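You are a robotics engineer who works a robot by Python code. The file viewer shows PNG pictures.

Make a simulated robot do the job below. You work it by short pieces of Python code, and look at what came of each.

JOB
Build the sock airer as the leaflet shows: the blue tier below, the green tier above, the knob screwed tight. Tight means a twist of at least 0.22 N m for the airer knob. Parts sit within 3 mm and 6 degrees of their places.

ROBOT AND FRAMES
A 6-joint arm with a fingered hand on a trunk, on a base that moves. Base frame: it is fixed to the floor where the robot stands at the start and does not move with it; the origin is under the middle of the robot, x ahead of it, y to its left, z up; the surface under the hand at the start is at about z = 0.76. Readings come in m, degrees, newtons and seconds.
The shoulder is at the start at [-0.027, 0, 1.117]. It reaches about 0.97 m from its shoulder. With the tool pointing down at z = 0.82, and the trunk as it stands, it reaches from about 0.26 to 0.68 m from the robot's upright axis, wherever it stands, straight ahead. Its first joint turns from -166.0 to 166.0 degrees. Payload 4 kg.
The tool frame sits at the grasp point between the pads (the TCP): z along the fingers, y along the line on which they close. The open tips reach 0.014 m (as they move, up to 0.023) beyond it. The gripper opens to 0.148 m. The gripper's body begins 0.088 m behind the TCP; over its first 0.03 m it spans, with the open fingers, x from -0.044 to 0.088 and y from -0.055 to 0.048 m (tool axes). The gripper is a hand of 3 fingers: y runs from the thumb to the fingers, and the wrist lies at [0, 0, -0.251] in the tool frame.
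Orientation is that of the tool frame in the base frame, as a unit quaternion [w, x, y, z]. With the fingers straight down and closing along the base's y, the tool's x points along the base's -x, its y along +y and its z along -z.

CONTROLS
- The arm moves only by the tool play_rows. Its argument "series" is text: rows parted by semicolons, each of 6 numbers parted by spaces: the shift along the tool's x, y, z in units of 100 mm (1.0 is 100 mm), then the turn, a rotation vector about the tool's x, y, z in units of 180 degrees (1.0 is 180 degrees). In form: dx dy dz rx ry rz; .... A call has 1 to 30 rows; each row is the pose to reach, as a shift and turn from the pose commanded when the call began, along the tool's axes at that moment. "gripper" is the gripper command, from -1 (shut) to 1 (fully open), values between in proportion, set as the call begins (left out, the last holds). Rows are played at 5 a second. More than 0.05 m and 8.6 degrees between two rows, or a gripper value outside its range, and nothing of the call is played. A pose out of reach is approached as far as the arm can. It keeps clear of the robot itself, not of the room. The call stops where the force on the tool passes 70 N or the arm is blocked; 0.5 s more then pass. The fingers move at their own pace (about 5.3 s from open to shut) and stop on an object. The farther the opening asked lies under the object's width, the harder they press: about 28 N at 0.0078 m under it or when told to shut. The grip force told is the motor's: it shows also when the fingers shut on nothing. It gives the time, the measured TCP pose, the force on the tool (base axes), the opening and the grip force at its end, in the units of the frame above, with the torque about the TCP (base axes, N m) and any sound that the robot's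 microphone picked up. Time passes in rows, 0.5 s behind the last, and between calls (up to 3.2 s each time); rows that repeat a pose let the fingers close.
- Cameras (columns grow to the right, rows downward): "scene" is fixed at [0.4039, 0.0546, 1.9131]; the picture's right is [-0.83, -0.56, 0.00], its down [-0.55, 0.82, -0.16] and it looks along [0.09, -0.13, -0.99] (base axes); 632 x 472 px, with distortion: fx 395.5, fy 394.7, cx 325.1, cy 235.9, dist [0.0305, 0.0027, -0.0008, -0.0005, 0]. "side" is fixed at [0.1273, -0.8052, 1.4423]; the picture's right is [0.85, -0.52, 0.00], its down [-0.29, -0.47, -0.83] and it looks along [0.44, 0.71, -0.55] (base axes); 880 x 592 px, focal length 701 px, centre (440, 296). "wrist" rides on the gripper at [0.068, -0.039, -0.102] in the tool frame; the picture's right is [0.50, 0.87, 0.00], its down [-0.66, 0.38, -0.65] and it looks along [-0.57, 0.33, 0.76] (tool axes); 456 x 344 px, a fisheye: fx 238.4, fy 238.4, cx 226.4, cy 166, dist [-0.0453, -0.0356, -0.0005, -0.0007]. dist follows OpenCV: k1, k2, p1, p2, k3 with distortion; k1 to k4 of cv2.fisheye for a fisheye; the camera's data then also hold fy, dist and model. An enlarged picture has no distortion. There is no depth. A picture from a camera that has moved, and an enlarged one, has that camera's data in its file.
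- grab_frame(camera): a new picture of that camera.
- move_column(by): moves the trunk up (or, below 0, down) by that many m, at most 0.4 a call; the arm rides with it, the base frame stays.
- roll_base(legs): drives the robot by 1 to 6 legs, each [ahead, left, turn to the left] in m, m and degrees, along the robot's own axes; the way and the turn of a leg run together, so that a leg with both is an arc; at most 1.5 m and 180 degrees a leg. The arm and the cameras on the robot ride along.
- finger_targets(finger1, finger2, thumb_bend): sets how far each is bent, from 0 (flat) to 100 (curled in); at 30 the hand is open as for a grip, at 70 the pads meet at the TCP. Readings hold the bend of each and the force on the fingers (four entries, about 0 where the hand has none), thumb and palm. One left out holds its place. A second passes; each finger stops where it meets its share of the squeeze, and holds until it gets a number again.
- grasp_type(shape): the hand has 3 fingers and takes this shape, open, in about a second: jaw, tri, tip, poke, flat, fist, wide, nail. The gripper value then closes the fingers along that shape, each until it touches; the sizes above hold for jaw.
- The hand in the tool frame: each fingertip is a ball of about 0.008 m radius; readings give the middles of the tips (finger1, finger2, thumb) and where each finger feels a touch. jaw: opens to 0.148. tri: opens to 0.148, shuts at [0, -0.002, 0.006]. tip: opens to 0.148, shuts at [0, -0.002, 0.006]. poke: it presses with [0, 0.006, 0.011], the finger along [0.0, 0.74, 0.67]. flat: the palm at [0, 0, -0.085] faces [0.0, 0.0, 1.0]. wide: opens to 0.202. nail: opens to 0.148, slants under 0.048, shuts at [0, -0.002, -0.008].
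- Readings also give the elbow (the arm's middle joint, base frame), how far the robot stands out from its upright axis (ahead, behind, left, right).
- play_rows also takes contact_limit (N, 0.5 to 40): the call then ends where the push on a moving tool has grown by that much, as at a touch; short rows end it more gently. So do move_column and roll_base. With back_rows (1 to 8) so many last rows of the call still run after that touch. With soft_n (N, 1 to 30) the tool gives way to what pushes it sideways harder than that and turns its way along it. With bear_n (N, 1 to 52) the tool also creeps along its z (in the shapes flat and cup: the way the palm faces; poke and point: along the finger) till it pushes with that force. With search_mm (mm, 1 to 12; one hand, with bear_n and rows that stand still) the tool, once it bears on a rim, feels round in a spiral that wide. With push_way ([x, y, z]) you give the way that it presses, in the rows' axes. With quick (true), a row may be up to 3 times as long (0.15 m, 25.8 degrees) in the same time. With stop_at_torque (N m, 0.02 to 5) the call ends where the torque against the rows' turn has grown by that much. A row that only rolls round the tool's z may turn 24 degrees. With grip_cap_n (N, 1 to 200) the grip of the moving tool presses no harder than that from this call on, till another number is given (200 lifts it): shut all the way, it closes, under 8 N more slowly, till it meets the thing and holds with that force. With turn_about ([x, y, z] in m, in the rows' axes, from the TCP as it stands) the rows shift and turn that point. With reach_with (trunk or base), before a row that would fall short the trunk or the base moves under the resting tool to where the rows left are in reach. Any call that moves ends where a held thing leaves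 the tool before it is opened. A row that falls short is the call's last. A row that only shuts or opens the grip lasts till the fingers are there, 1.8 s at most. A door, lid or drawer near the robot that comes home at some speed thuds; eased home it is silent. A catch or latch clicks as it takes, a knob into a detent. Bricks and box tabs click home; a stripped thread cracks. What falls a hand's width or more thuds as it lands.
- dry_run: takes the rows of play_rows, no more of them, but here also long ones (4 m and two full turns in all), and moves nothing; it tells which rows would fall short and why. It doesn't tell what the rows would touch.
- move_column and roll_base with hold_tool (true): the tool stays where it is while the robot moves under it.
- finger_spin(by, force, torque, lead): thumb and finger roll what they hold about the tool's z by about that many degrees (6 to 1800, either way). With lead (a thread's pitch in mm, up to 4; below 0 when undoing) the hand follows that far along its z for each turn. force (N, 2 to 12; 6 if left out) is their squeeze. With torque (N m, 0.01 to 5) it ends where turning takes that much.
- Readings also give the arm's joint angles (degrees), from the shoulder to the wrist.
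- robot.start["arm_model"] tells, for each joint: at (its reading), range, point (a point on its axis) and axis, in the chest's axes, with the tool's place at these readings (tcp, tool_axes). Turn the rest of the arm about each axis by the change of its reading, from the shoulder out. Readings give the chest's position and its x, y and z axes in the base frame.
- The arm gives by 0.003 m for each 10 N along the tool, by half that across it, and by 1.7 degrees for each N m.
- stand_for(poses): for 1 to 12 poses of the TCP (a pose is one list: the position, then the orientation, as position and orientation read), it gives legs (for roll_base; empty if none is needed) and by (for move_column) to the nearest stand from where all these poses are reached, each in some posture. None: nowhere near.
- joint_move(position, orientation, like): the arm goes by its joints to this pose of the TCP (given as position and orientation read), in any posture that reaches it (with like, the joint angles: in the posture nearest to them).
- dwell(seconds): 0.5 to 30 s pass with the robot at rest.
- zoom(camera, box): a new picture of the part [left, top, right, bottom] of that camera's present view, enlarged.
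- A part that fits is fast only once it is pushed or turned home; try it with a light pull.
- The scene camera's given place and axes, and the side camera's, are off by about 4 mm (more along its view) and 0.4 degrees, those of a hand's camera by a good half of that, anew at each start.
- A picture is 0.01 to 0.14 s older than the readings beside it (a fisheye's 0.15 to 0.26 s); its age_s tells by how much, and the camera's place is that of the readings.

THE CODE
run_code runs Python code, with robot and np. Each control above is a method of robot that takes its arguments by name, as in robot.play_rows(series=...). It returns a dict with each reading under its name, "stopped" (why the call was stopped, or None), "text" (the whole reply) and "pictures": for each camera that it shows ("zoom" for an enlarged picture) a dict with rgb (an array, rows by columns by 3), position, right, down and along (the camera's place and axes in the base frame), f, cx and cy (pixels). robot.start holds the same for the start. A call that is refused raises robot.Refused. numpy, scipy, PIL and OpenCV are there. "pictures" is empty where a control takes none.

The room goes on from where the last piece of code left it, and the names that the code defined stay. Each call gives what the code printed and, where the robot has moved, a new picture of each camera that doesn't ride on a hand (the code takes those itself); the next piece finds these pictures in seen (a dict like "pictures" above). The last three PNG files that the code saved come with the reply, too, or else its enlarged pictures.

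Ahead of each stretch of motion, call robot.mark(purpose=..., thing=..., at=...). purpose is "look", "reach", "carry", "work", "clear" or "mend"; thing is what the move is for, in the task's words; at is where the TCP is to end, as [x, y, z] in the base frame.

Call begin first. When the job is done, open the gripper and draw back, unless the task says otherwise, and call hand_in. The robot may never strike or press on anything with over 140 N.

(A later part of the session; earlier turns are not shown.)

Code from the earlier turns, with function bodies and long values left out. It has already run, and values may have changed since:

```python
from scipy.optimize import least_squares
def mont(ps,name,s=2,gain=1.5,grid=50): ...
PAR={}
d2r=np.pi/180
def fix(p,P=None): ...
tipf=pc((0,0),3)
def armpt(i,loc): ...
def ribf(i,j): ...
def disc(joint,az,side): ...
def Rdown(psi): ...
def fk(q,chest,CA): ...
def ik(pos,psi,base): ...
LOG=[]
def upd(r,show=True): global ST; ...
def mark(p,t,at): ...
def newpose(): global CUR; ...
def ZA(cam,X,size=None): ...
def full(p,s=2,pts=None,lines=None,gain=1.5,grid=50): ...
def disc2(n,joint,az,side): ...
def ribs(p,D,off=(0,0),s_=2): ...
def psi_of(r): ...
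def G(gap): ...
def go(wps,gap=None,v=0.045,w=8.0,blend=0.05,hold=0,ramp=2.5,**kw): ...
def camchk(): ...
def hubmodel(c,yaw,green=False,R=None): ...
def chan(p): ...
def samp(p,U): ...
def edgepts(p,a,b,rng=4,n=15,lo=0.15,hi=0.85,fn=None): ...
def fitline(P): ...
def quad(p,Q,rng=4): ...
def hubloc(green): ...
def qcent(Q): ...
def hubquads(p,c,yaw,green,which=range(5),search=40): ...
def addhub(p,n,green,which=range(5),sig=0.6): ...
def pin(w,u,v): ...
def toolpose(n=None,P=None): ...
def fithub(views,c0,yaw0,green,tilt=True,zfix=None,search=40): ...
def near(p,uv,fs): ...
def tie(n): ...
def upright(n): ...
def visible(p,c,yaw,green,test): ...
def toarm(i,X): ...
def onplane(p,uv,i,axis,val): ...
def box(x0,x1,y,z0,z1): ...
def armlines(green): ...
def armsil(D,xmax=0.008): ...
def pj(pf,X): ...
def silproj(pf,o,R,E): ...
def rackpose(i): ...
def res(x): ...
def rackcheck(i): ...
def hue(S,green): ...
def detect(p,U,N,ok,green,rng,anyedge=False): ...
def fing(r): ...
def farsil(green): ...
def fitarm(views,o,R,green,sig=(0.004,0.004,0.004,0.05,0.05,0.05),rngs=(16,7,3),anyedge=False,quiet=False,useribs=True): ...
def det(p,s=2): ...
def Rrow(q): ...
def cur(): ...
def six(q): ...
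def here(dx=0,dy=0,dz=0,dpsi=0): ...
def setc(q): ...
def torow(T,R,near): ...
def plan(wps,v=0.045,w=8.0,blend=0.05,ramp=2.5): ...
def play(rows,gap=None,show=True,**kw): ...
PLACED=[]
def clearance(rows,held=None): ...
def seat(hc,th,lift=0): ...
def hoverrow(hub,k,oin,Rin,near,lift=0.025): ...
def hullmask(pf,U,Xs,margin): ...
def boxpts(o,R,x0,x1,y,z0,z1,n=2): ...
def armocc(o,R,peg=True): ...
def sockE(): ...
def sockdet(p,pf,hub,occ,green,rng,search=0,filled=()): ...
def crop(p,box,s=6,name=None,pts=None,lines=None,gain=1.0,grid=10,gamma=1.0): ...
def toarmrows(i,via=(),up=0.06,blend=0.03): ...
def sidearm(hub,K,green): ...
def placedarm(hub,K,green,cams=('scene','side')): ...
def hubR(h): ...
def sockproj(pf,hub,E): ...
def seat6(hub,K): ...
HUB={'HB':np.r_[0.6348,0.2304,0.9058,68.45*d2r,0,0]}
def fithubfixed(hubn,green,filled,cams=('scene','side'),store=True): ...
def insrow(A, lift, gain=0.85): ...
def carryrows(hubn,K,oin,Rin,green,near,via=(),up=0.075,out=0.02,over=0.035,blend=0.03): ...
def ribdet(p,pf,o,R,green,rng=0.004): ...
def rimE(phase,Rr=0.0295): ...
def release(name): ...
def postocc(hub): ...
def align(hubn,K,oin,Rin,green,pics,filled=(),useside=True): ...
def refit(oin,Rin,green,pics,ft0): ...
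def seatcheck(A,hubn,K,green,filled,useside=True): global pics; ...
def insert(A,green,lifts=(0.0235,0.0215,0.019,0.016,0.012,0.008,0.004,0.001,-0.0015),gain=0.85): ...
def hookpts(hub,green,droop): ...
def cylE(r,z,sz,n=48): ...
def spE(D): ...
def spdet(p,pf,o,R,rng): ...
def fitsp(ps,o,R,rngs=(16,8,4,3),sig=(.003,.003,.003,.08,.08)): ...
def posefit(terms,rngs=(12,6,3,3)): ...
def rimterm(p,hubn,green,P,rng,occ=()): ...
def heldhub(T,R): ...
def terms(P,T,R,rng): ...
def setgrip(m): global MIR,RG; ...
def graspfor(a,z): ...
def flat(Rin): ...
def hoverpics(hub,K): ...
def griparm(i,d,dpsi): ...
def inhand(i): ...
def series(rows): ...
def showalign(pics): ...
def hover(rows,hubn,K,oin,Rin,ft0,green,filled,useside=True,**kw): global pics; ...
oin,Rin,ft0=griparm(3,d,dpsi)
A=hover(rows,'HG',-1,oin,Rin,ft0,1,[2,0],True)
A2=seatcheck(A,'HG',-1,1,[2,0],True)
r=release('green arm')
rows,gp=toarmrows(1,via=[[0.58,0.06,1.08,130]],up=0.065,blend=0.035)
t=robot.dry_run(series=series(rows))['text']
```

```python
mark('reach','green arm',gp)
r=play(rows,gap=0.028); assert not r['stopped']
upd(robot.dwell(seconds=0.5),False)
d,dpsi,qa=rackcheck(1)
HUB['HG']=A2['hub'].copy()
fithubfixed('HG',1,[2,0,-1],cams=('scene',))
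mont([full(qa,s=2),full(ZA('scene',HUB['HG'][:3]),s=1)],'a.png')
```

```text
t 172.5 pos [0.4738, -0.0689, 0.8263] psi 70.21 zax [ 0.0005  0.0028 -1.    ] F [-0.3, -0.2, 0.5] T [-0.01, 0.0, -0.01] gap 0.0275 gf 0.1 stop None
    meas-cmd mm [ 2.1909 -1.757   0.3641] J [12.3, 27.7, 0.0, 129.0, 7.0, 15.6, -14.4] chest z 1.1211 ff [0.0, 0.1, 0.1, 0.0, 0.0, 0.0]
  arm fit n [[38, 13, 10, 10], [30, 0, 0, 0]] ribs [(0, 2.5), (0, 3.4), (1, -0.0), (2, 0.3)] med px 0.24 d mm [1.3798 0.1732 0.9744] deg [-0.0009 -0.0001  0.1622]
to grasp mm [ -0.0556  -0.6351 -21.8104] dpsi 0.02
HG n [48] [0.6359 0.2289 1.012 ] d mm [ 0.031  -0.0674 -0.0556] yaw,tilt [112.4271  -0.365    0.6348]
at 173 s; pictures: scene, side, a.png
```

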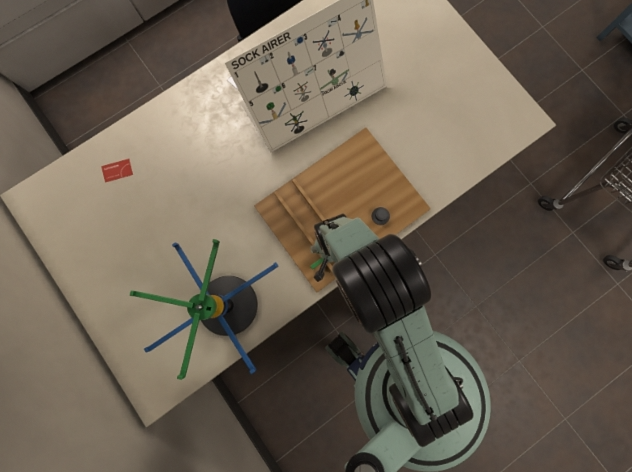

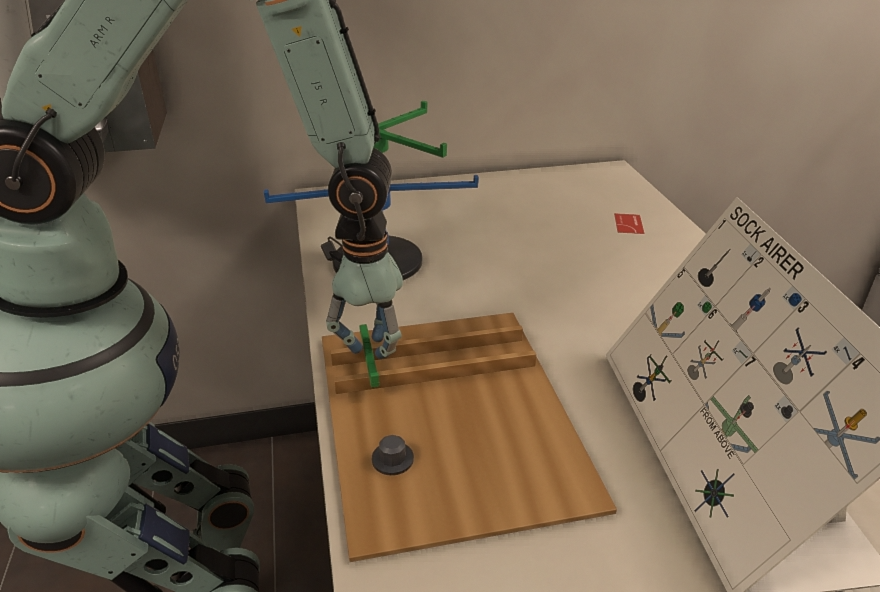

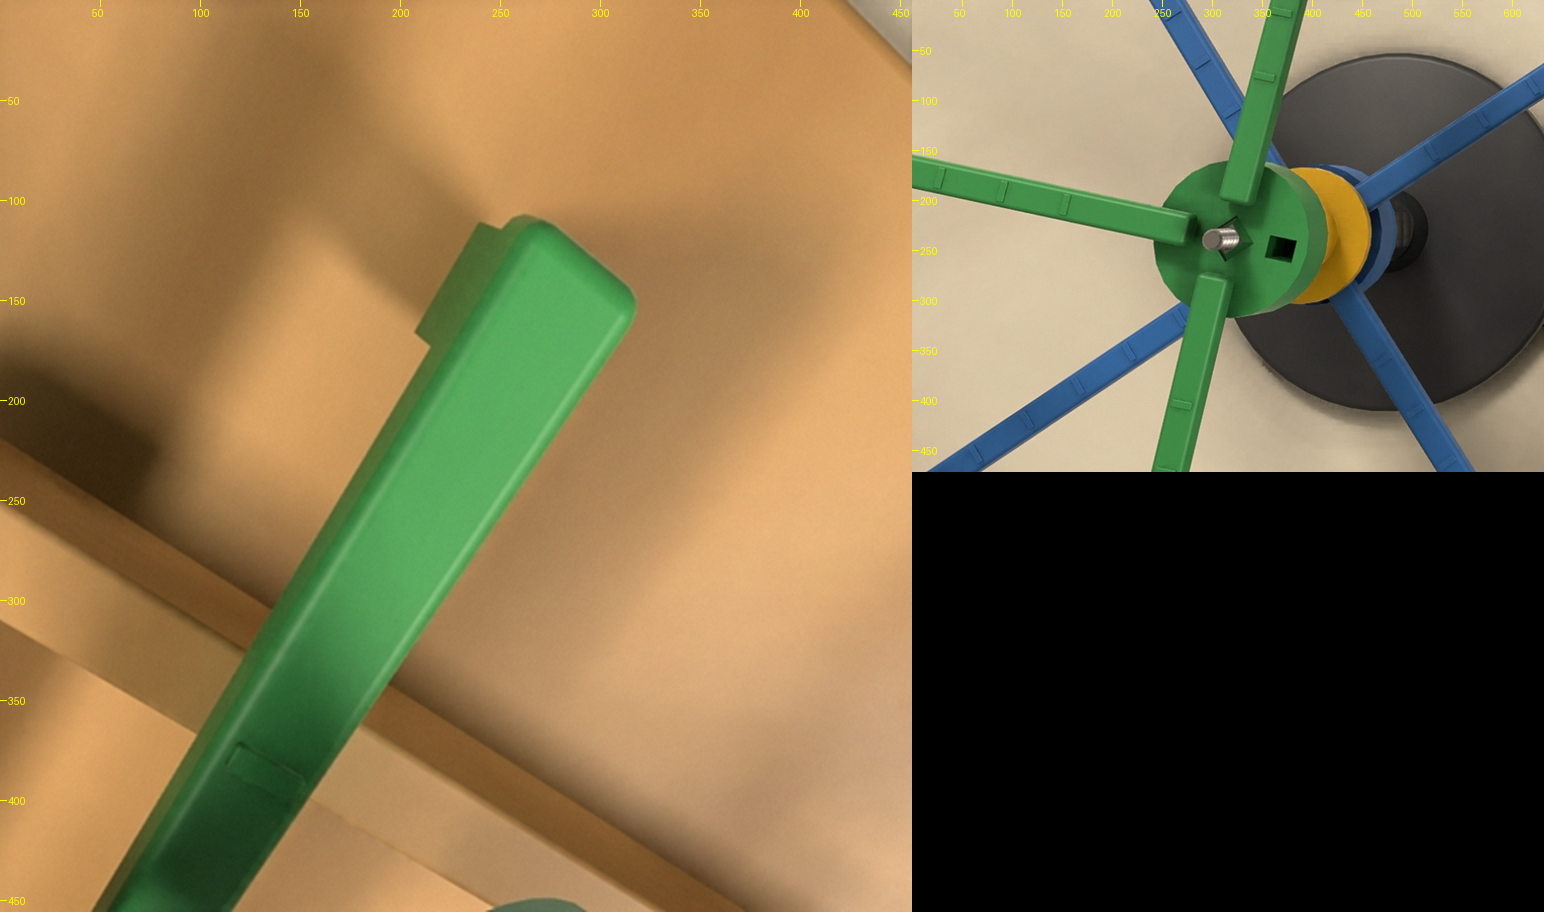

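```python
d[2]=-0.0215
oin,Rin,ft0=griparm(1,d,dpsi)
OFF_POST=np.array([0.0005,-0.0020,0.0003]); HUB['HG'][3]=112.8*d2r
rows=carryrows('HG',1,oin,flat(Rin),1,23,via=[[0.495,0.06,1.06,45]],up=0.13,out=0.015,over=0.04,blend=[0.04,0.07,0.03])
print(rows); print(robot.dry_run(series=series(rows))['text'][:200])
```

```text
t 174.3 pos [0.4728, -0.0689, 0.8042] psi 70.21 zax [ 0.0021  0.0039 -1.    ] F [-0.5, -0.1, 0.6] T [0.0, 0.02, -0.01] gap 0.0275 gf 0.1 stop None
    meas-cmd mm [ 1.2465 -1.1218 -0.2359] J [12.3, 31.1, 0.0, 128.3, 8.5, 12.8, -15.8] chest z 1.1211 ff [0.1, 0.0, 0.1, 0.0, 0.1, 0.1]
t 175.5 pos [0.4725, -0.0688, 0.8047] psi 70.21 zax [ 0.0021  0.0039 -1.    ] F [-0.2, 0.5, 0.8] T [-0.01, -0.05, 0.02] gap 0.0132 gf 12.7 stop None
    {'mean force': [-0.46, 0.13, 0.57], 'touch': [[0.0163, 0.0065, 0.0074], [-0.0175, 0.0055, 0.0066], [0.0005, -0.0061, 0.0075]]}
   tips [[0.0177, 0.012, 0.0059], [-0.0161, 0.0115, 0.0071], [-0.0006, -0.0108, 0.0071]] bend [63.0, 63.0, 70.0] ff [6.2, 6.2, 0.1, 0.1, 12.6, 0.1]
  arm fit n [[39, 13, 12, 10], [20, 0, 0, 0]] ribs [(0, -0.7), (1, -0.0), (2, 0.2), (3, 0.1)] med px 0.12 d mm [ 0.004  -0.623  -0.1586] deg [-0.1034 -0.1462  0.219 ]
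in hand [ 0.0315 -0.0003  0.0022] [ 0.1034 -0.1462 -0.219 ]
14 [ 0.5501  0.1949  1.0496 22.581   0.      0.    ]
room mm (hand, bar): {'post': (np.float64(52.0), np.float64(7.5)), 'hub': (np.float64(44.3), np.float64(6.6)), 'arm-21': (np.float64(142.9), np.float64(107.4)), 'arm158': (np.float64(124.8), np.float64(102.3)), 'arm68': (np.float64(144.3), np.float64(106.9)), 'arm248': (np.float64(86.5), np.float64(50.9)), 'arm293': (np.float64(58.8), np.float64(18.3)), 'arm113': (np.float64(66.3), np.float64(15.2)), 'arm23': (np.float64(76.9), np.float64(28.0))}
[[ 0.4716 -0.0678  0.8185 70.1122  0.      0.    ]
 [ 0.4716 -0.0678  0.8465 70.1122  0.      0.    ]
 [ 0.4716 -0.0678  0.8886 70.1122  0.      0.    ]
 [ 0.4727 -0.0613  0.9299 68.8391  0.      0.    ]
 [ 0.4771 -0.0377  0.964  64.1938  0.      0.    ]
 [ 0.4825 -0.0079  0.9933 58.3431  0.      0.    ]
 [ 0.4882  0.0222  1.0222 52.4517  0.      0.    ]
 [ 0.4958  0.0555  1.0467 46.1576  0.      0.    ]
 [ 0.5057  0.0921  1.0648 39.507   0.      0.    ]
 [ 0.5176  0.1308  1.0762 32.7128  0.      0.    ]
 [ 0.5303  0.17    1.0846 25.9174  0.      0.    ]
 [ 0.5422  0.1915  1.0721 22.6036  0.      0.    ]
 [ 0.5481  0.1941  1.0553 22.581   0.      0.    ]
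 [ 0.5501  0.1949  1.0496 22.581   0.      0.    ]]
every row is in reach
fingertips at the last pose, as now bent (base frame): [[0.571, 0.189, 1.043], [0.539, 0.176, 1.043], [0.546, 0.204, 1.043]]
at 175 s; pictures: scene, side, b.png
```

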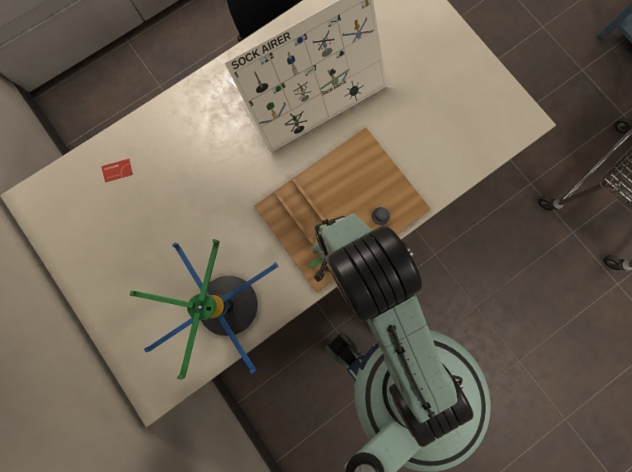

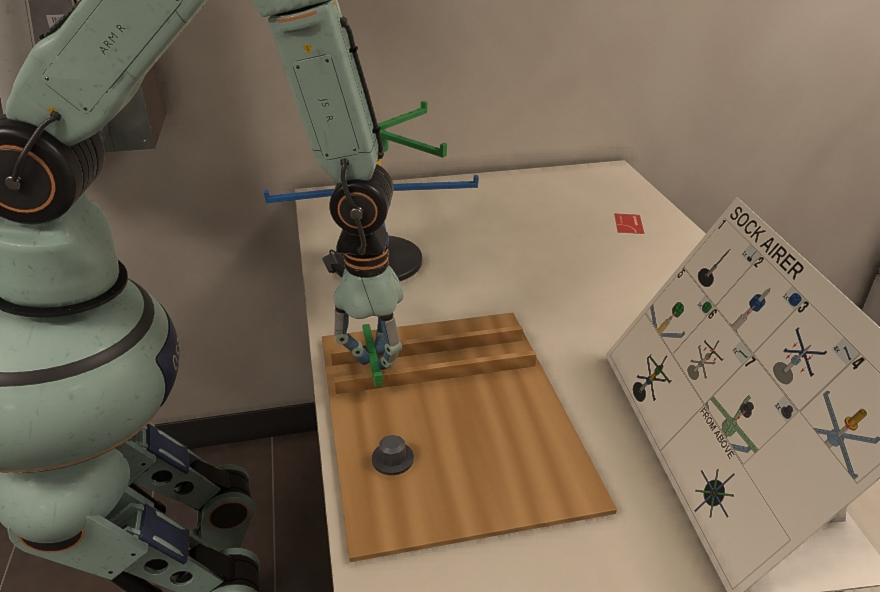

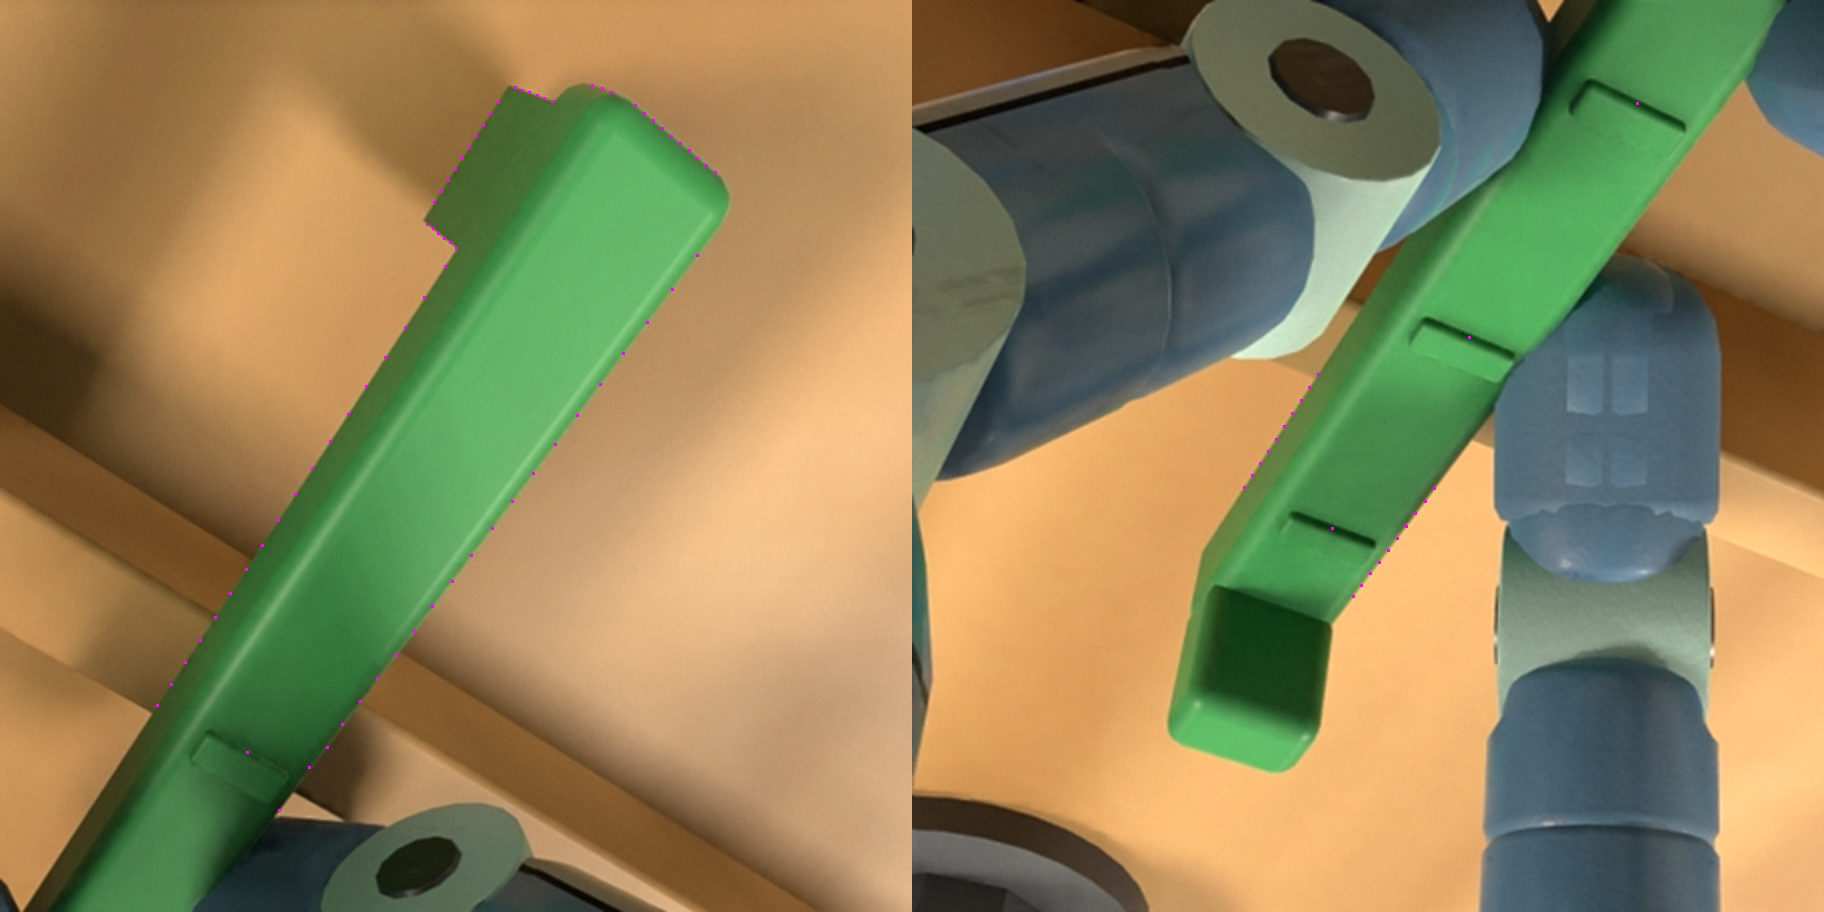

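```python
KNW=[ZA('wrist',np.r_[PAR['knob'][:2],0.785],110)]; KNPOSE=CUR
A=hover(rows,'HG',1,oin,Rin,ft0,1,[2,0,-1],True)
mont([full(KNW[0],s=2)],'b.png')
```

```text
t 178.6 pos [0.5507, 0.1932, 1.0495] psi 22.73 zax [-0.0035 -0.0028 -1.    ] F [0.3, -0.4, -1.1] T [-0.02, 0.05, 0.02] gap 0.014 gf 6.6 stop None
    {'touch': [[0.0162, 0.0068, 0.0058], [-0.0174, 0.0081, 0.0061], [-0.0004, -0.0052, 0.0072]]}
    meas-cmd mm [ 0.6295 -1.7192 -0.1234] J [-29.0, 5.9, 0.0, 113.2, -4.9, 54.1, 83.9] chest z 1.1211 ff [3.5, 3.4, 0.1, 0.1, 6.9, 0.0]
   tips [[0.0163, 0.013, 0.0072], [-0.0166, 0.0137, 0.007], [-0.0002, -0.0098, 0.0058]] bend [63.0, 62.0, 69.0] ff [3.5, 3.3, 0.1, 0.0, 6.8, 0.0]
  bar [27, 20] [0, 1, 2, 3] [-0.6095 -0.0542  0.5239] [-0.7645  0.2946  0.5384]
  roll peaks [(-2.5, 50)]
  n/med [(59, 0.17), (20, 0.3), (33, 0.07), (30, 0.07), (55, 0.05), (15, 0.16), (42, 0.08), (16, 0.52)] hand-cmd mm [ 0.479  -2.4705 -1.1342] hub d [-0.0763  0.1119  0.0479] [112.5257  -0.1854   0.5209] slip [ 0.4529  0.2681 -0.6118] [-0.2667 -0.3866 -0.1594]
  peg off (radial, across, up) mm [ 0.2065  0.4803 24.3387] roll pitch yaw [-2.7969  0.2633  0.7012]
at 179 s; pictures: scene, side, a.png, b.png
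```

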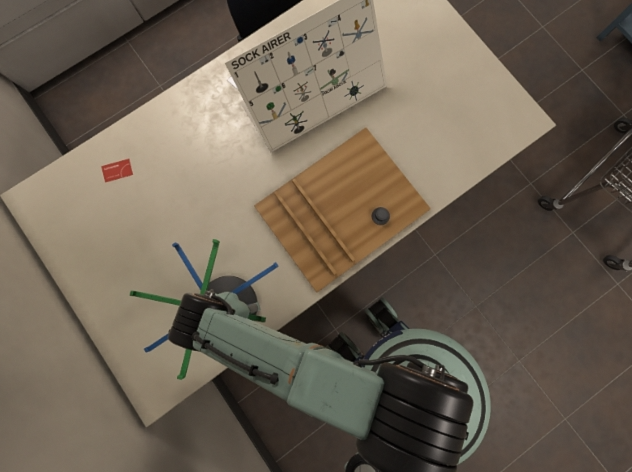

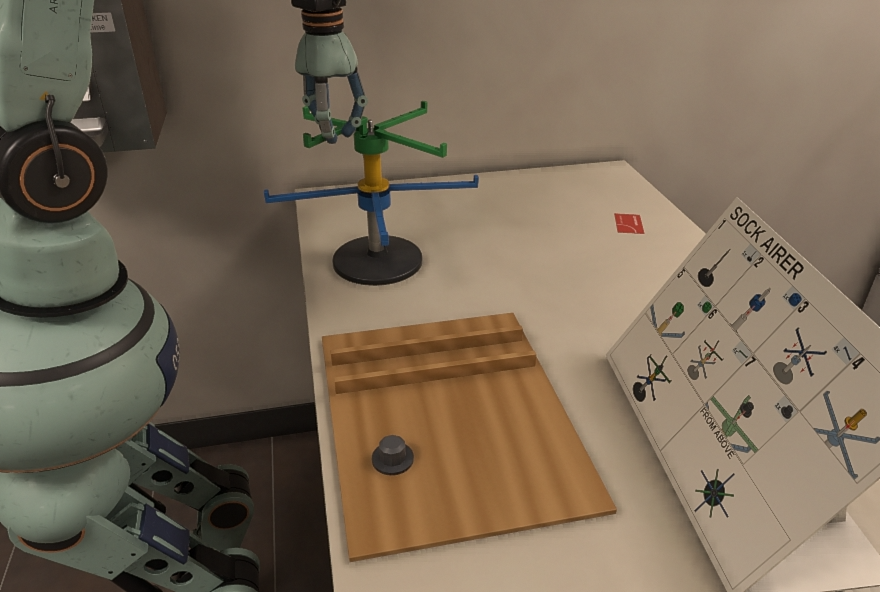

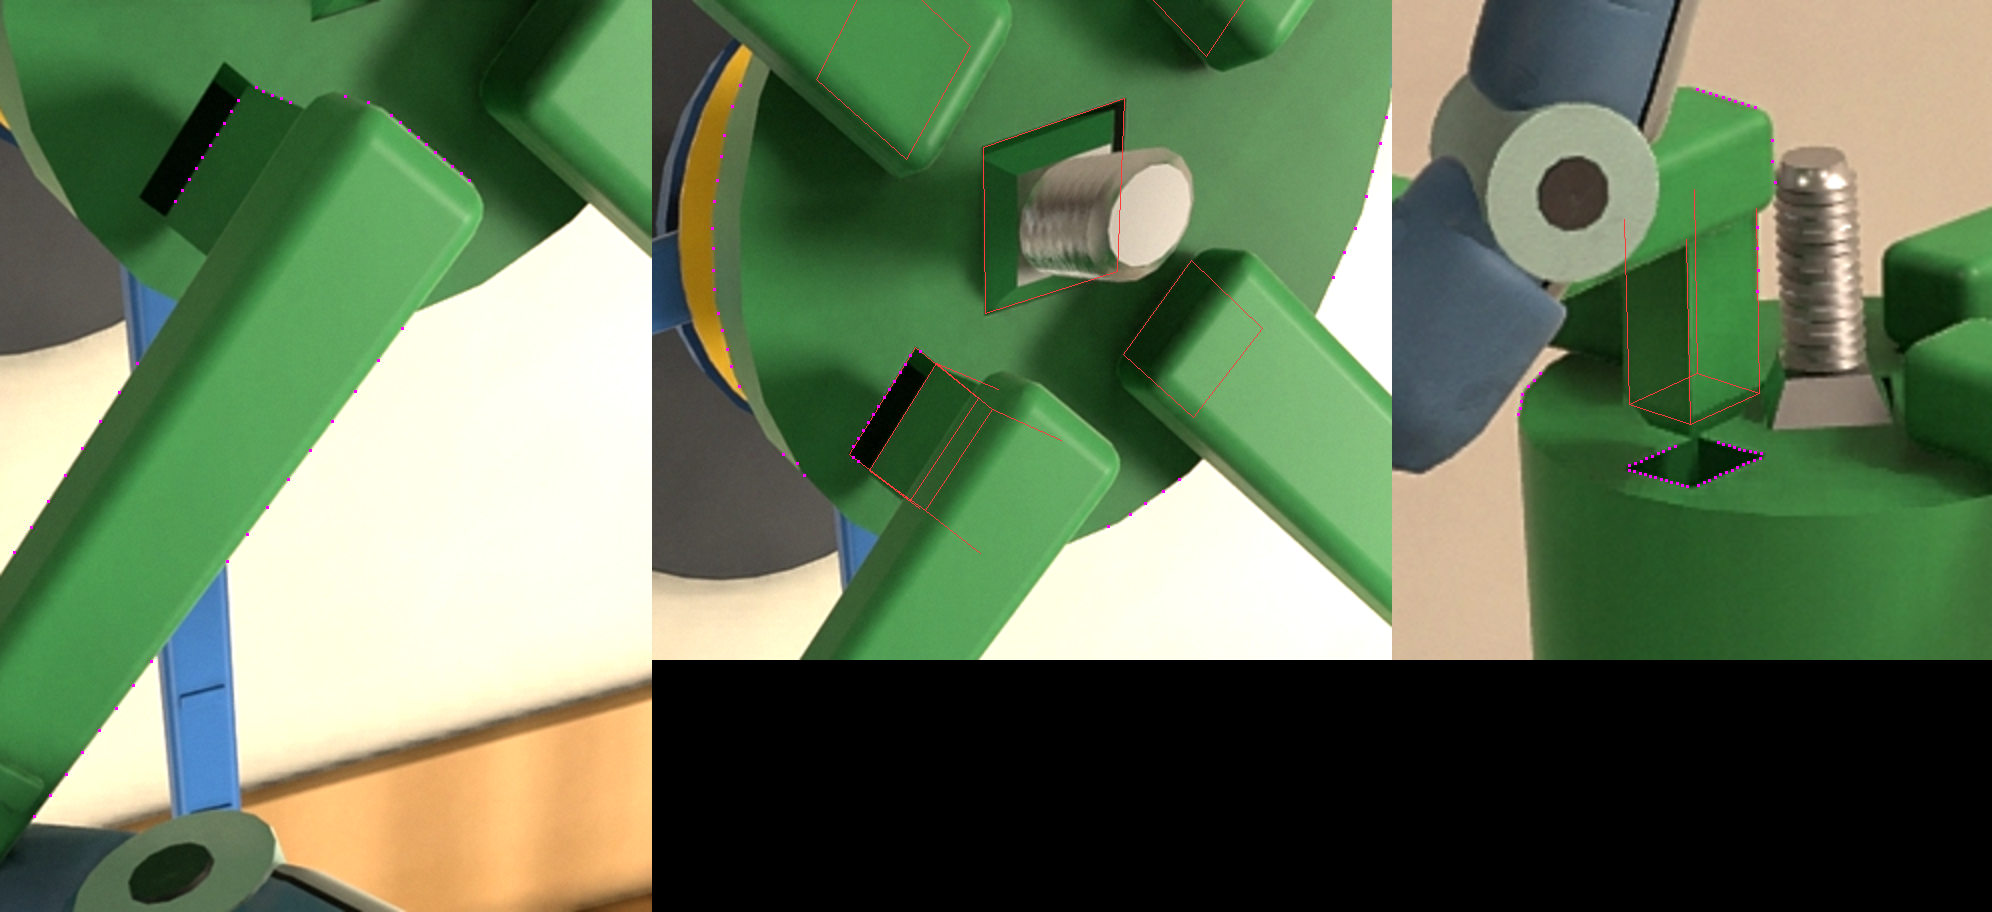

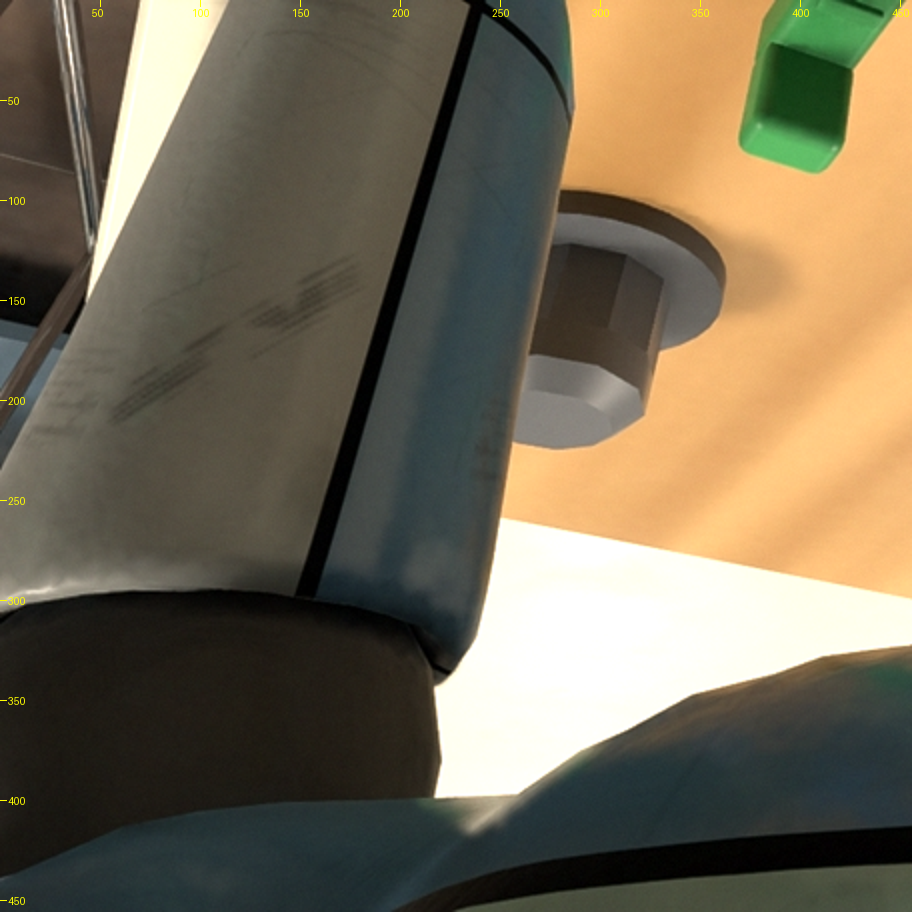

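```python
r=insert(A,1)
upd(robot.dwell(seconds=0.5),False)
A2=seatcheck(A,'HG',1,1,[2,0,-1],True)
kc=np.r_[PAR['knob'][:2],0.785]; k1=ZA('side',kc); k2=ZA('scene',kc)
print(PAR['knob'])
mont([crop(k1,(290,146,590,446),3,gain=2.0),crop(k2,(216,136,416,336),4,gain=2.0)],'b.png')
```

```text
[-0.0007  0.0025 -0.0006 -0.6782 -2.3849 -0.2149]
room mm (hand, bar): {'post': (np.float64(42.0), np.float64(5.7)), 'hub': (np.float64(30.7), np.float64(-5.0)), 'arm-21': (np.float64(122.3), np.float64(83.3)), 'arm158': (np.float64(98.8), np.float64(76.6)), 'arm68': (np.float64(123.5), np.float64(82.4)), 'arm248': (np.float64(101.1), np.float64(77.6)), 'arm293': (np.float64(47.8), np.float64(16.1)), 'arm113': (np.float64(55.1), np.float64(12.2)), 'arm23': (np.float64(66.8), np.float64(25.3))}
t 181.3 pos [0.5488, 0.1965, 1.0242] psi 22.27 zax [ 0.0215 -0.0365 -0.9991] F [0.5, -0.5, -0.5] T [-0.01, -0.01, -0.02] gap 0.0141 gf 6.6 stop None
    {'touch': [[0.017, 0.0073, 0.0055], [-0.0172, 0.0078, 0.007], [-0.0001, -0.0033, 0.0075]]}
    meas-cmd mm [-0.2521 -0.8267  0.8499] J [-30.7, 7.4, 0.0, 116.0, -8.5, 49.3, 88.6] chest z 1.1211 ff [3.5, 3.1, 0.0, 0.1, 6.7, 0.2]
  n/med [(33, 0.17), (20, 0.08), (19, 0.12), (31, 0.07), (48, 0.06), (16, 0.32)] hand-cmd mm [ 0.2924 -2.0956  0.3069] hub d [-0.6534  0.1626  0.0555] [112.6221  -0.1618   0.1248] slip [-0.2726 -0.0946  0.4571] [ 1.7762  0.2538 -0.437 ]
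  peg off (radial, across, up) mm [-0.9759 -0.0229  0.9637] roll pitch yaw [1.0924 0.5641 0.1602]
[ 0.4136 -0.2358  0.7991]
at 182 s; pictures: scene, side, a.png, b.png
```

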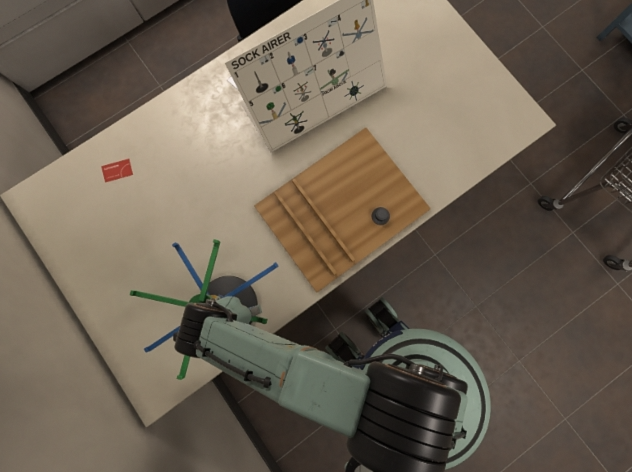

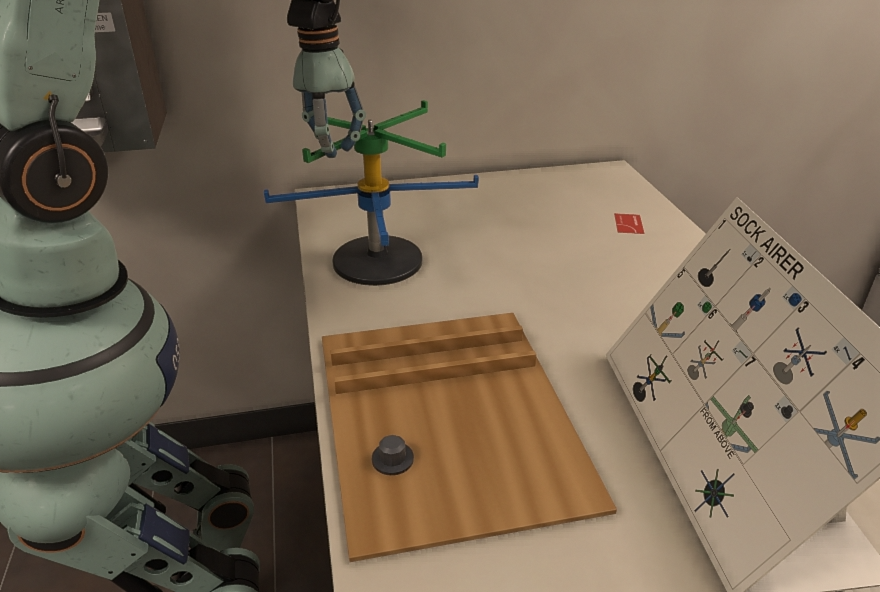

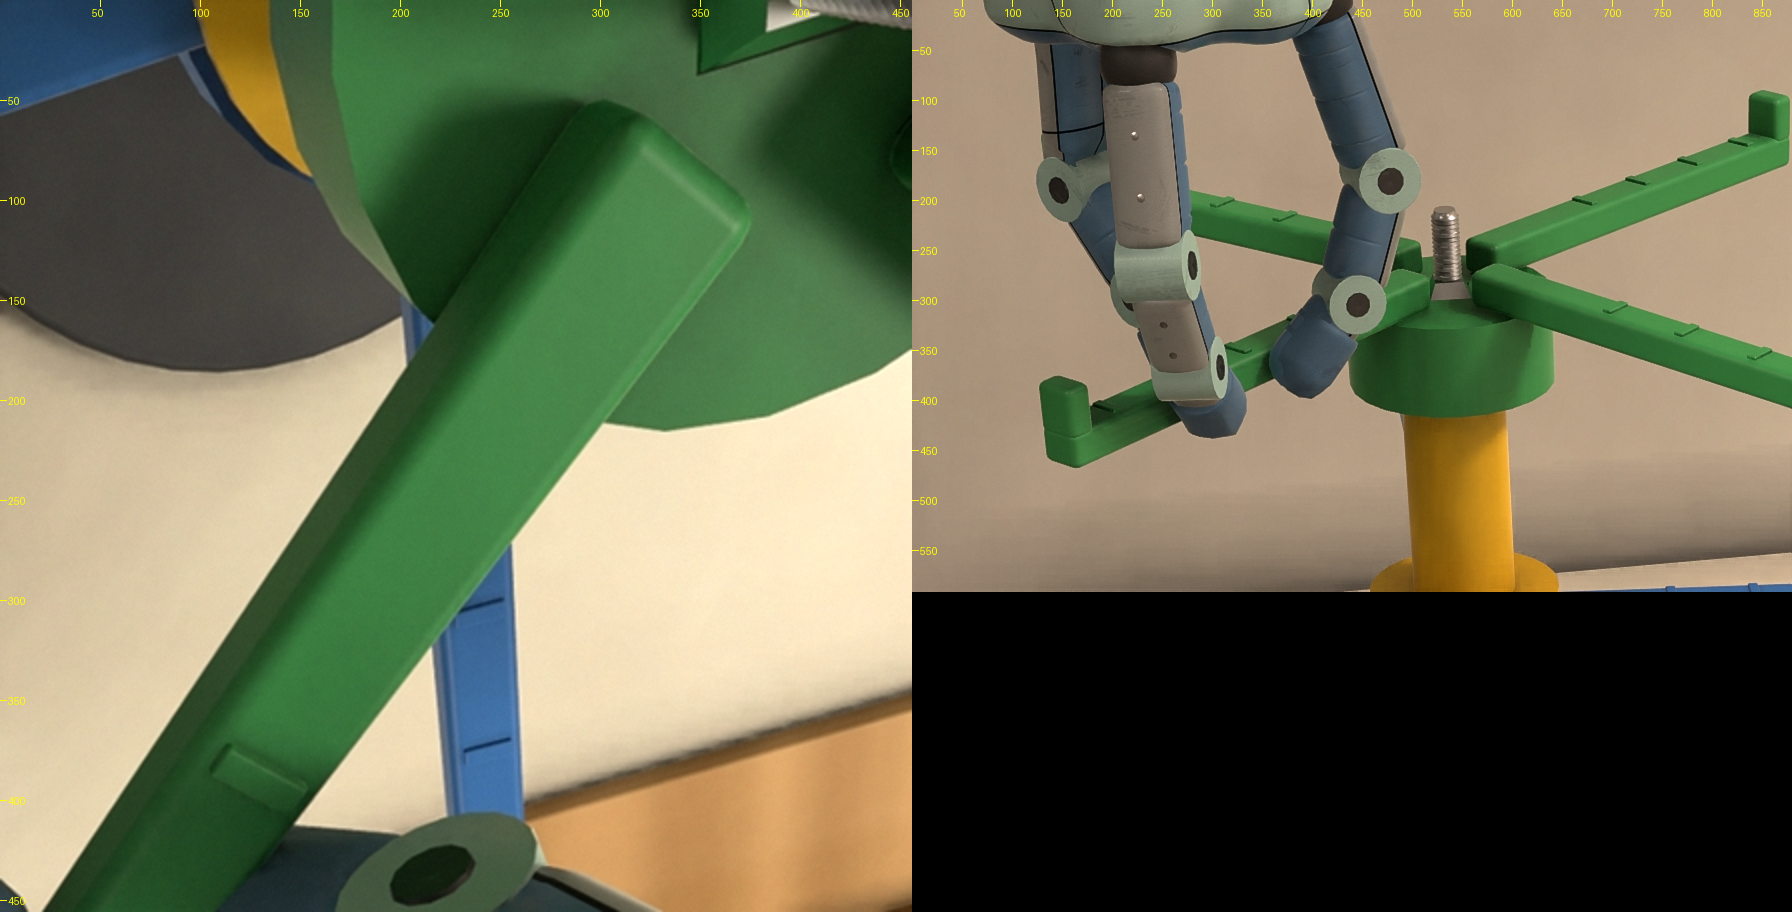

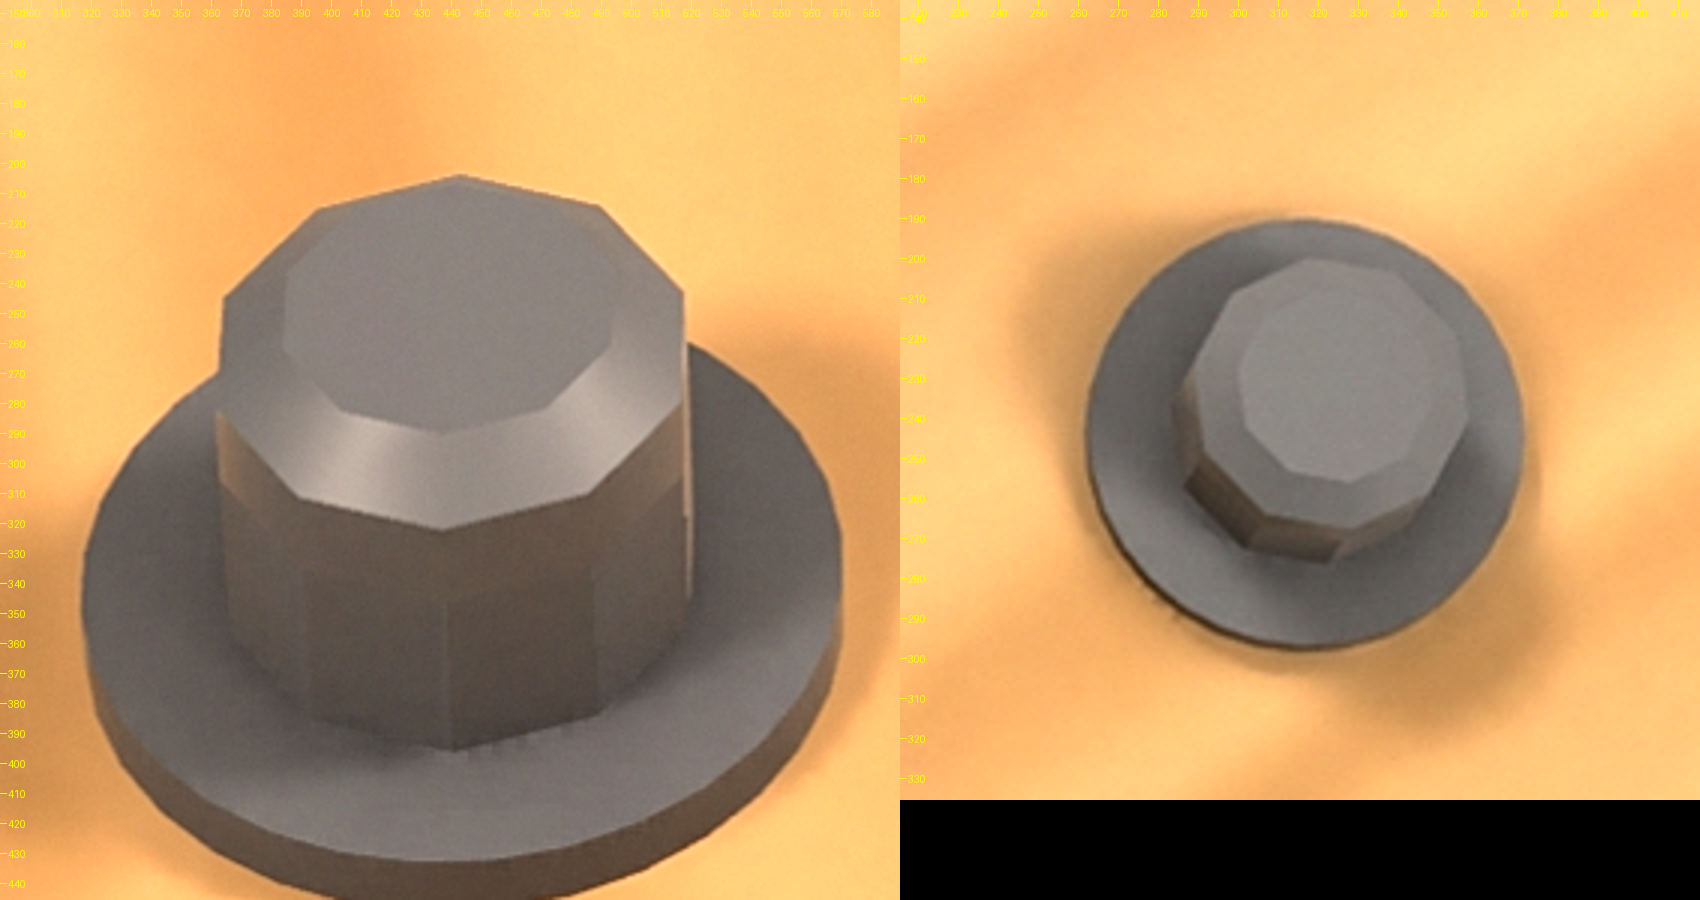

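```python
s3=lambda L:(np.array(L,float)+0.5)/3-0.5+[290,146]
s4=lambda L:(np.array(L,float)-[900,0]+0.5)/4-0.5+[216,136]
obs=[(k1,'sh',s3([(460,174),(600,205),(684,292),(588,492),(442,530),(299,496),(216,412),(223,298),(319,209)])),
     (k1,'top',s3([(444,433),(548,408),(612,345),(287,272),(283,351),(341,411)])),
     (k1,'bot',s3([(452,750),(596,714),(311,718)])),
     (k2,'sh',s4([(1309,258),(1396,271),(1456,331),(1469,417),(1430,492),(1355,529),(1271,516),(1211,456),(1197,371),(1234,296)])),
     (k2,'bot',s4([(1328,562),(1246,549),(1185,489),(1173,405)]))]
def deca(r,z,yaw): a=yaw+np.arange(10)*np.pi/5; return np.c_[r*np.cos(a),r*np.sin(a),np.full(10,z)]
def kres(x):
    c=x[:3]; out=[]
    for p,kind,Q in obs:
        V={'sh':deca(x[4],0,x[3]),'top':deca(x[5],x[6],x[3]),'bot':deca(x[4],-x[7],x[3])}[kind]+c; U=pj(fix(p),V)
        j=np.linalg.norm(Q[:,None]-U,axis=2).argmin(1); out.append((U[j]-Q).ravel())
    return np.concatenate(out)
best=min([least_squares(kres,[0.4136,-0.2358,0.796,y*d2r,0.018,0.0125,0.003,0.02],x_scale=[1e-3]*3+[.05]+[1e-3]*4) for y in (0,12,24)],key=lambda S:S.cost)
KX=best.x; print(KX*1000,KX[3]/d2r,np.sqrt(np.mean(best.fun**2)))
def darkedge(p,U,N,ok,rng):
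    H,W=p['rgb'].shape[:2]; ok=ok&(U[:,0]>4)&(U[:,0]<W-5)&(U[:,1]>4)&(U[:,1]<H-5)
    off=np.arange(-rng-3,rng+3.01,0.25); S=samp(p,U[:,None]+off[None,:,None]*N[:,None]); sat=(S.max(2)-S.min(2))/(S.max(2)+8); L=S.sum(2)
    g=np.linalg.norm(S[:,14:-10]-S[:,10:-14],axis=2); o=off[12:-12]; good=(L[:,24:]>L[:,:-24]+25)|(sat[:,24:]>sat[:,:-24]+0.2); k=np.argmax(g*good,1); out=np.zeros(len(U))
    for i in range(len(U)):
        if not good[i,k[i]] or g[i,k[i]]<4 or k[i] in(0,len(o)-1): ok[i]=False; continue
        sl=slice(max(k[i]-5,0),k[i]+6); wv=np.clip(g[i,sl]-0.6*g[i,k[i]],0,None); out[i]=o[sl]@wv/wv.sum()
    return U+out[:,None]*N,ok
y=np.array([0.0275,0.005]); zf=-KX[7]
FE=lambda y:np.vstack([cylE(y[0],zf,1,72),cylE(y[0],zf-y[1],-1,72)])
for rng in (8,3):
    D=[]
    for p in (k1,k2):
        pf=fix(p); U,N,ok=silproj(pf,KX[:3],np.eye(3),FE(y)); ok&=~hullmask(pf,U,[np.vstack([deca(KX[4],0,KX[3]),deca(KX[4],zf,KX[3])])+KX[:3]],5); Q,ok=darkedge(p,U,N,ok,rng); D.append((pf,ok,Q[ok],N[ok])); p['_det']=Q[ok]
    S=least_squares(lambda y:np.concatenate([((silproj(pf,KX[:3],np.eye(3),FE(y)[ok])[0]-Q)*N).sum(1) for pf,ok,Q,N in D]),y,x_scale=1e-3,loss='soft_l1'); y=S.x
print('flange',y*1e3,np.sqrt(np.mean(S.fun**2)),'bottom z',KX[2]+zf-y[1])
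print(tipf(PAR),PAR['post'])
print(robot.start['arm_model'])
print([ (L['t'],L['finger_gap'],L['fingertips'],L['bend']) for L in LOG if L.get('finger_gap',0)>0.04][:14])
```

```text
[ 413.397  -236.007   796.1577 -220.2167   16.9586   11.9933    4.0529   21.748 ] -12.617486719088921 0.4622842639062277
flange [26.8545  5.2235] 0.36000500550719616 bottom z 0.7691861795968712
[0.6356 0.2287 1.036 ] [0.6356 0.2287 0.8797 1.2012]
{'at': [-6.77, 4.64, 0.0, 112.78, -1.16, 54.59, -82.62], 'range': [[-164.0, 164.0], [-84.0, 118.0], [0.0, 0.0], [2.0, 147.0], [-164.0, 164.0], [-115.0, 115.0], [-172.0, 172.0]], 'point': [[0.03, 0.0, -0.1675], [0.03, 0.0, 0.0], [0.039, 0.0011, 0.112], [0.0977, 0.008, 0.3701], [0.2126, 0.0217, 0.3529], [0.4197, 0.0462, 0.2447], [0.4296, 0.0462, 0.1754]], 'axis': [[0.0, 0.0, -1.0], [-0.1178, 0.993, 0.0], [0.0, 0.0, 0.0], [-0.1178, 0.993, 0.0], [0.8815, 0.1046, -0.4605], [-0.1271, 0.9917, -0.018], [0.1401, 0.0, -0.9901]], 'slides': [False, False, False, False, False, False, False], 'tcp': [0.4549, 0.0462, -0.0035], 'tool_axes': [[-0.9901, 0.0001, -0.1401], [0.0001, 1.0, 0.0], [0.1401, 0.0, -0.9901]]}
[(2.1, 0.1475, [[0.0707, 0.041, 0.0059], [-0.0717, 0.0406, 0.0058], [-0.0004, -0.0818, 0.0059]], [30.0, 30.0, 30.0]), (4.9, 0.0776, [[0.0401, 0.0232, 0.0055], [-0.0391, 0.0238, 0.0057], [0.0007, -0.0469, 0.0063]], [49.0, 49.0, 49.0]), (6.2, 0.0777, [[0.0401, 0.0232, 0.0055], [-0.0391, 0.0238, 0.0057], [0.0007, -0.0469, 0.0063]], [49.0, 49.0, 49.0]), (7.7, 0.0545, [[0.0285, 0.018, 0.0057], [-0.0302, 0.0176, 0.0056], [0.0007, -0.0333, 0.0054]], [56.0, 56.0, 55.0]), (11.8, 0.0542, [[0.0285, 0.018, 0.0057], [-0.0302, 0.0176, 0.0056], [0.0007, -0.0333, 0.0054]], [56.0, 56.0, 55.0]), (14.1, 0.0542, [[0.0285, 0.018, 0.0057], [-0.0302, 0.0176, 0.0056], [0.0007, -0.0333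, 0.0054]], [56.0, 56.0, 55.0]), (18.2, 0.0545, [[0.0285, 0.018, 0.0057], [-0.0302, 0.0176, 0.0053], [0.0007, -0.0333, 0.0054]], [56.0, 56.0, 55.0]), (19.4, 0.0654, [[0.0347, 0.0218, 0.0063], [-0.0357, 0.0205, 0.0067], [0.0001, -0.0399, 0.0047]], [53.0, 53.0, 52.0]), (86.3, 0.0481, [[0.0286, 0.0161, 0.0061], [-0.0283, 0.0153, 0.006], [-0.0003, -0.0316, 0.0057]], [57.0, 57.0, 57.0]), (100.3, 0.0416, [[0.0248, 0.015, 0.0059], [-0.0263, 0.0151, 0.0057], [-0.0001, -0.0287, 0.0062]], [59.0, 58.0, 59.0]), (105.0, 0.0776, [[0.0403, 0.023, 0.007], [-0.04, 0.0235, 0.0058], [0.0001, -0.0464, 0.0055]], [49.0, 49.0, 49.0]), (106.6, 0.0545, [[0.0309, 0.0177, 0.0051], [-0.029, 0.0169, 0.0052], [-0.0002, -0.034, 0.0052]], [55.0, 57.0, 55.0]), (110.8, 0.0545, [[0.0309, 0.0177, 0.0051], [-0.029, 0.0169, 0.0052], [-0.0002, -0.034, 0.0052]], [55.0, 57.0, 55.0]), (111.3, 0.0545, [[0.0309, 0.0177, 0.0051], [-0.029, 0.0169, 0.0052], [-0.0002, -0.034, 0.0052]], [55.0, 57.0, 55.0])]
at 182 s; pictures: none, as the robot has not moved
```

```python
KR,KRT,KH,KHT,KF,KFH=0.01696,0.0120,0.0270,0.0310,0.0269,0.0052
KB=np.r_[KX[:2],0.7692]; KYAW=KX[3]
r=release('green arm'); assert max(r['finger forces'])<0.6
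gp=KB+[0,0,0.024]-[0.002,-0.0013,-0.0002]
rows=plan([here(dz=0.06),[0.50,0.04,1.05,65],[gp[0],gp[1],gp[2]+0.07,131.4],[*gp,131.4]],blend=[0.03,0.06,0.03],ramp=3.0)
print(len(rows)); print(rows); clearance(rows[1:]); PLACED.append((203.0,1.022,0.15))
print(robot.dry_run(series=series(rows))['text'][:200])
```

```text
t 182.9 pos [0.5487, 0.1964, 1.0242] psi 22.27 zax [ 0.023  -0.0342 -0.9992] F [0.3, -0.1, 0.0] T [0.01, 0.0, -0.01] gap 0.0374 gf 0.1 stop None
    {'mean force': [0.07, 0.26, 0.29]}
   tips [[0.0316, 0.019, 0.0063], [-0.0315, 0.019, 0.0065], [-0.0002, -0.0239, 0.006]] bend [54.0, 54.0, 62.0] ff [0.1, 0.0, 0.0, 0.0, 0.1, 0.0]
20
[[  0.5491   0.1973   1.0357  21.8913  -2.4071   0.3377]
 [  0.5489   0.1969   1.0603  22.0135  -2.4003   0.3367]
 [  0.5427   0.1768   1.0784  27.5175  -2.0929   0.2936]
 [  0.5339   0.1488   1.0731  35.1802  -1.6651   0.2336]
 [  0.5252   0.1209   1.0671  42.8429  -1.2372   0.1736]
 [  0.5165   0.0929   1.0612  50.5057  -0.8101   0.1137]
 [  0.5076   0.0645   1.0533  58.1712  -0.4352   0.0611]
 [  0.4983   0.0351   1.0417  65.841   -0.1614   0.0226]
 [  0.4886   0.0046   1.0255  73.5143  -0.0147   0.0021]
 [  0.4784  -0.027    1.0045  81.1891   0.       0.    ]
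 [  0.4682  -0.0587   0.9829  88.864    0.       0.    ]
 [  0.4579  -0.0905   0.9614  96.5389   0.       0.    ]
 [  0.4477  -0.1222   0.9398 104.2138   0.       0.    ]
 [  0.4374  -0.154    0.9182 111.8886   0.       0.    ]
 [  0.4272  -0.1857   0.8967 119.5635   0.       0.    ]
 [  0.417   -0.2175   0.8744 127.2345   0.       0.    ]
 [  0.4116  -0.2342   0.8419 131.2715   0.       0.    ]
 [  0.4114  -0.2347   0.815  131.4      0.       0.    ]
 [  0.4114  -0.2347   0.7988 131.4      0.       0.    ]
 [  0.4114  -0.2347   0.7934 131.4      0.       0.    ]]
room mm (hand, bar): {'post': (np.float64(42.0), None), 'hub': (np.float64(30.7), None), 'arm-21': (np.float64(122.3), None), 'arm158': (np.float64(98.8), None), 'arm68': (np.float64(123.5), None), 'arm248': (np.float64(101.1), None), 'arm293': (np.float64(47.8), None), 'arm113': (np.float64(55.1), None), 'arm23': (np.float64(66.8), None)}
every row is in reach
fingertips at the last pose, as now bent (base frame): [[0.406, -0.2, 0.788], [0.448, -0.248, 0.788], [0.395, -0.251, 0.788]]
at 183 s; pictures: scene, side
```

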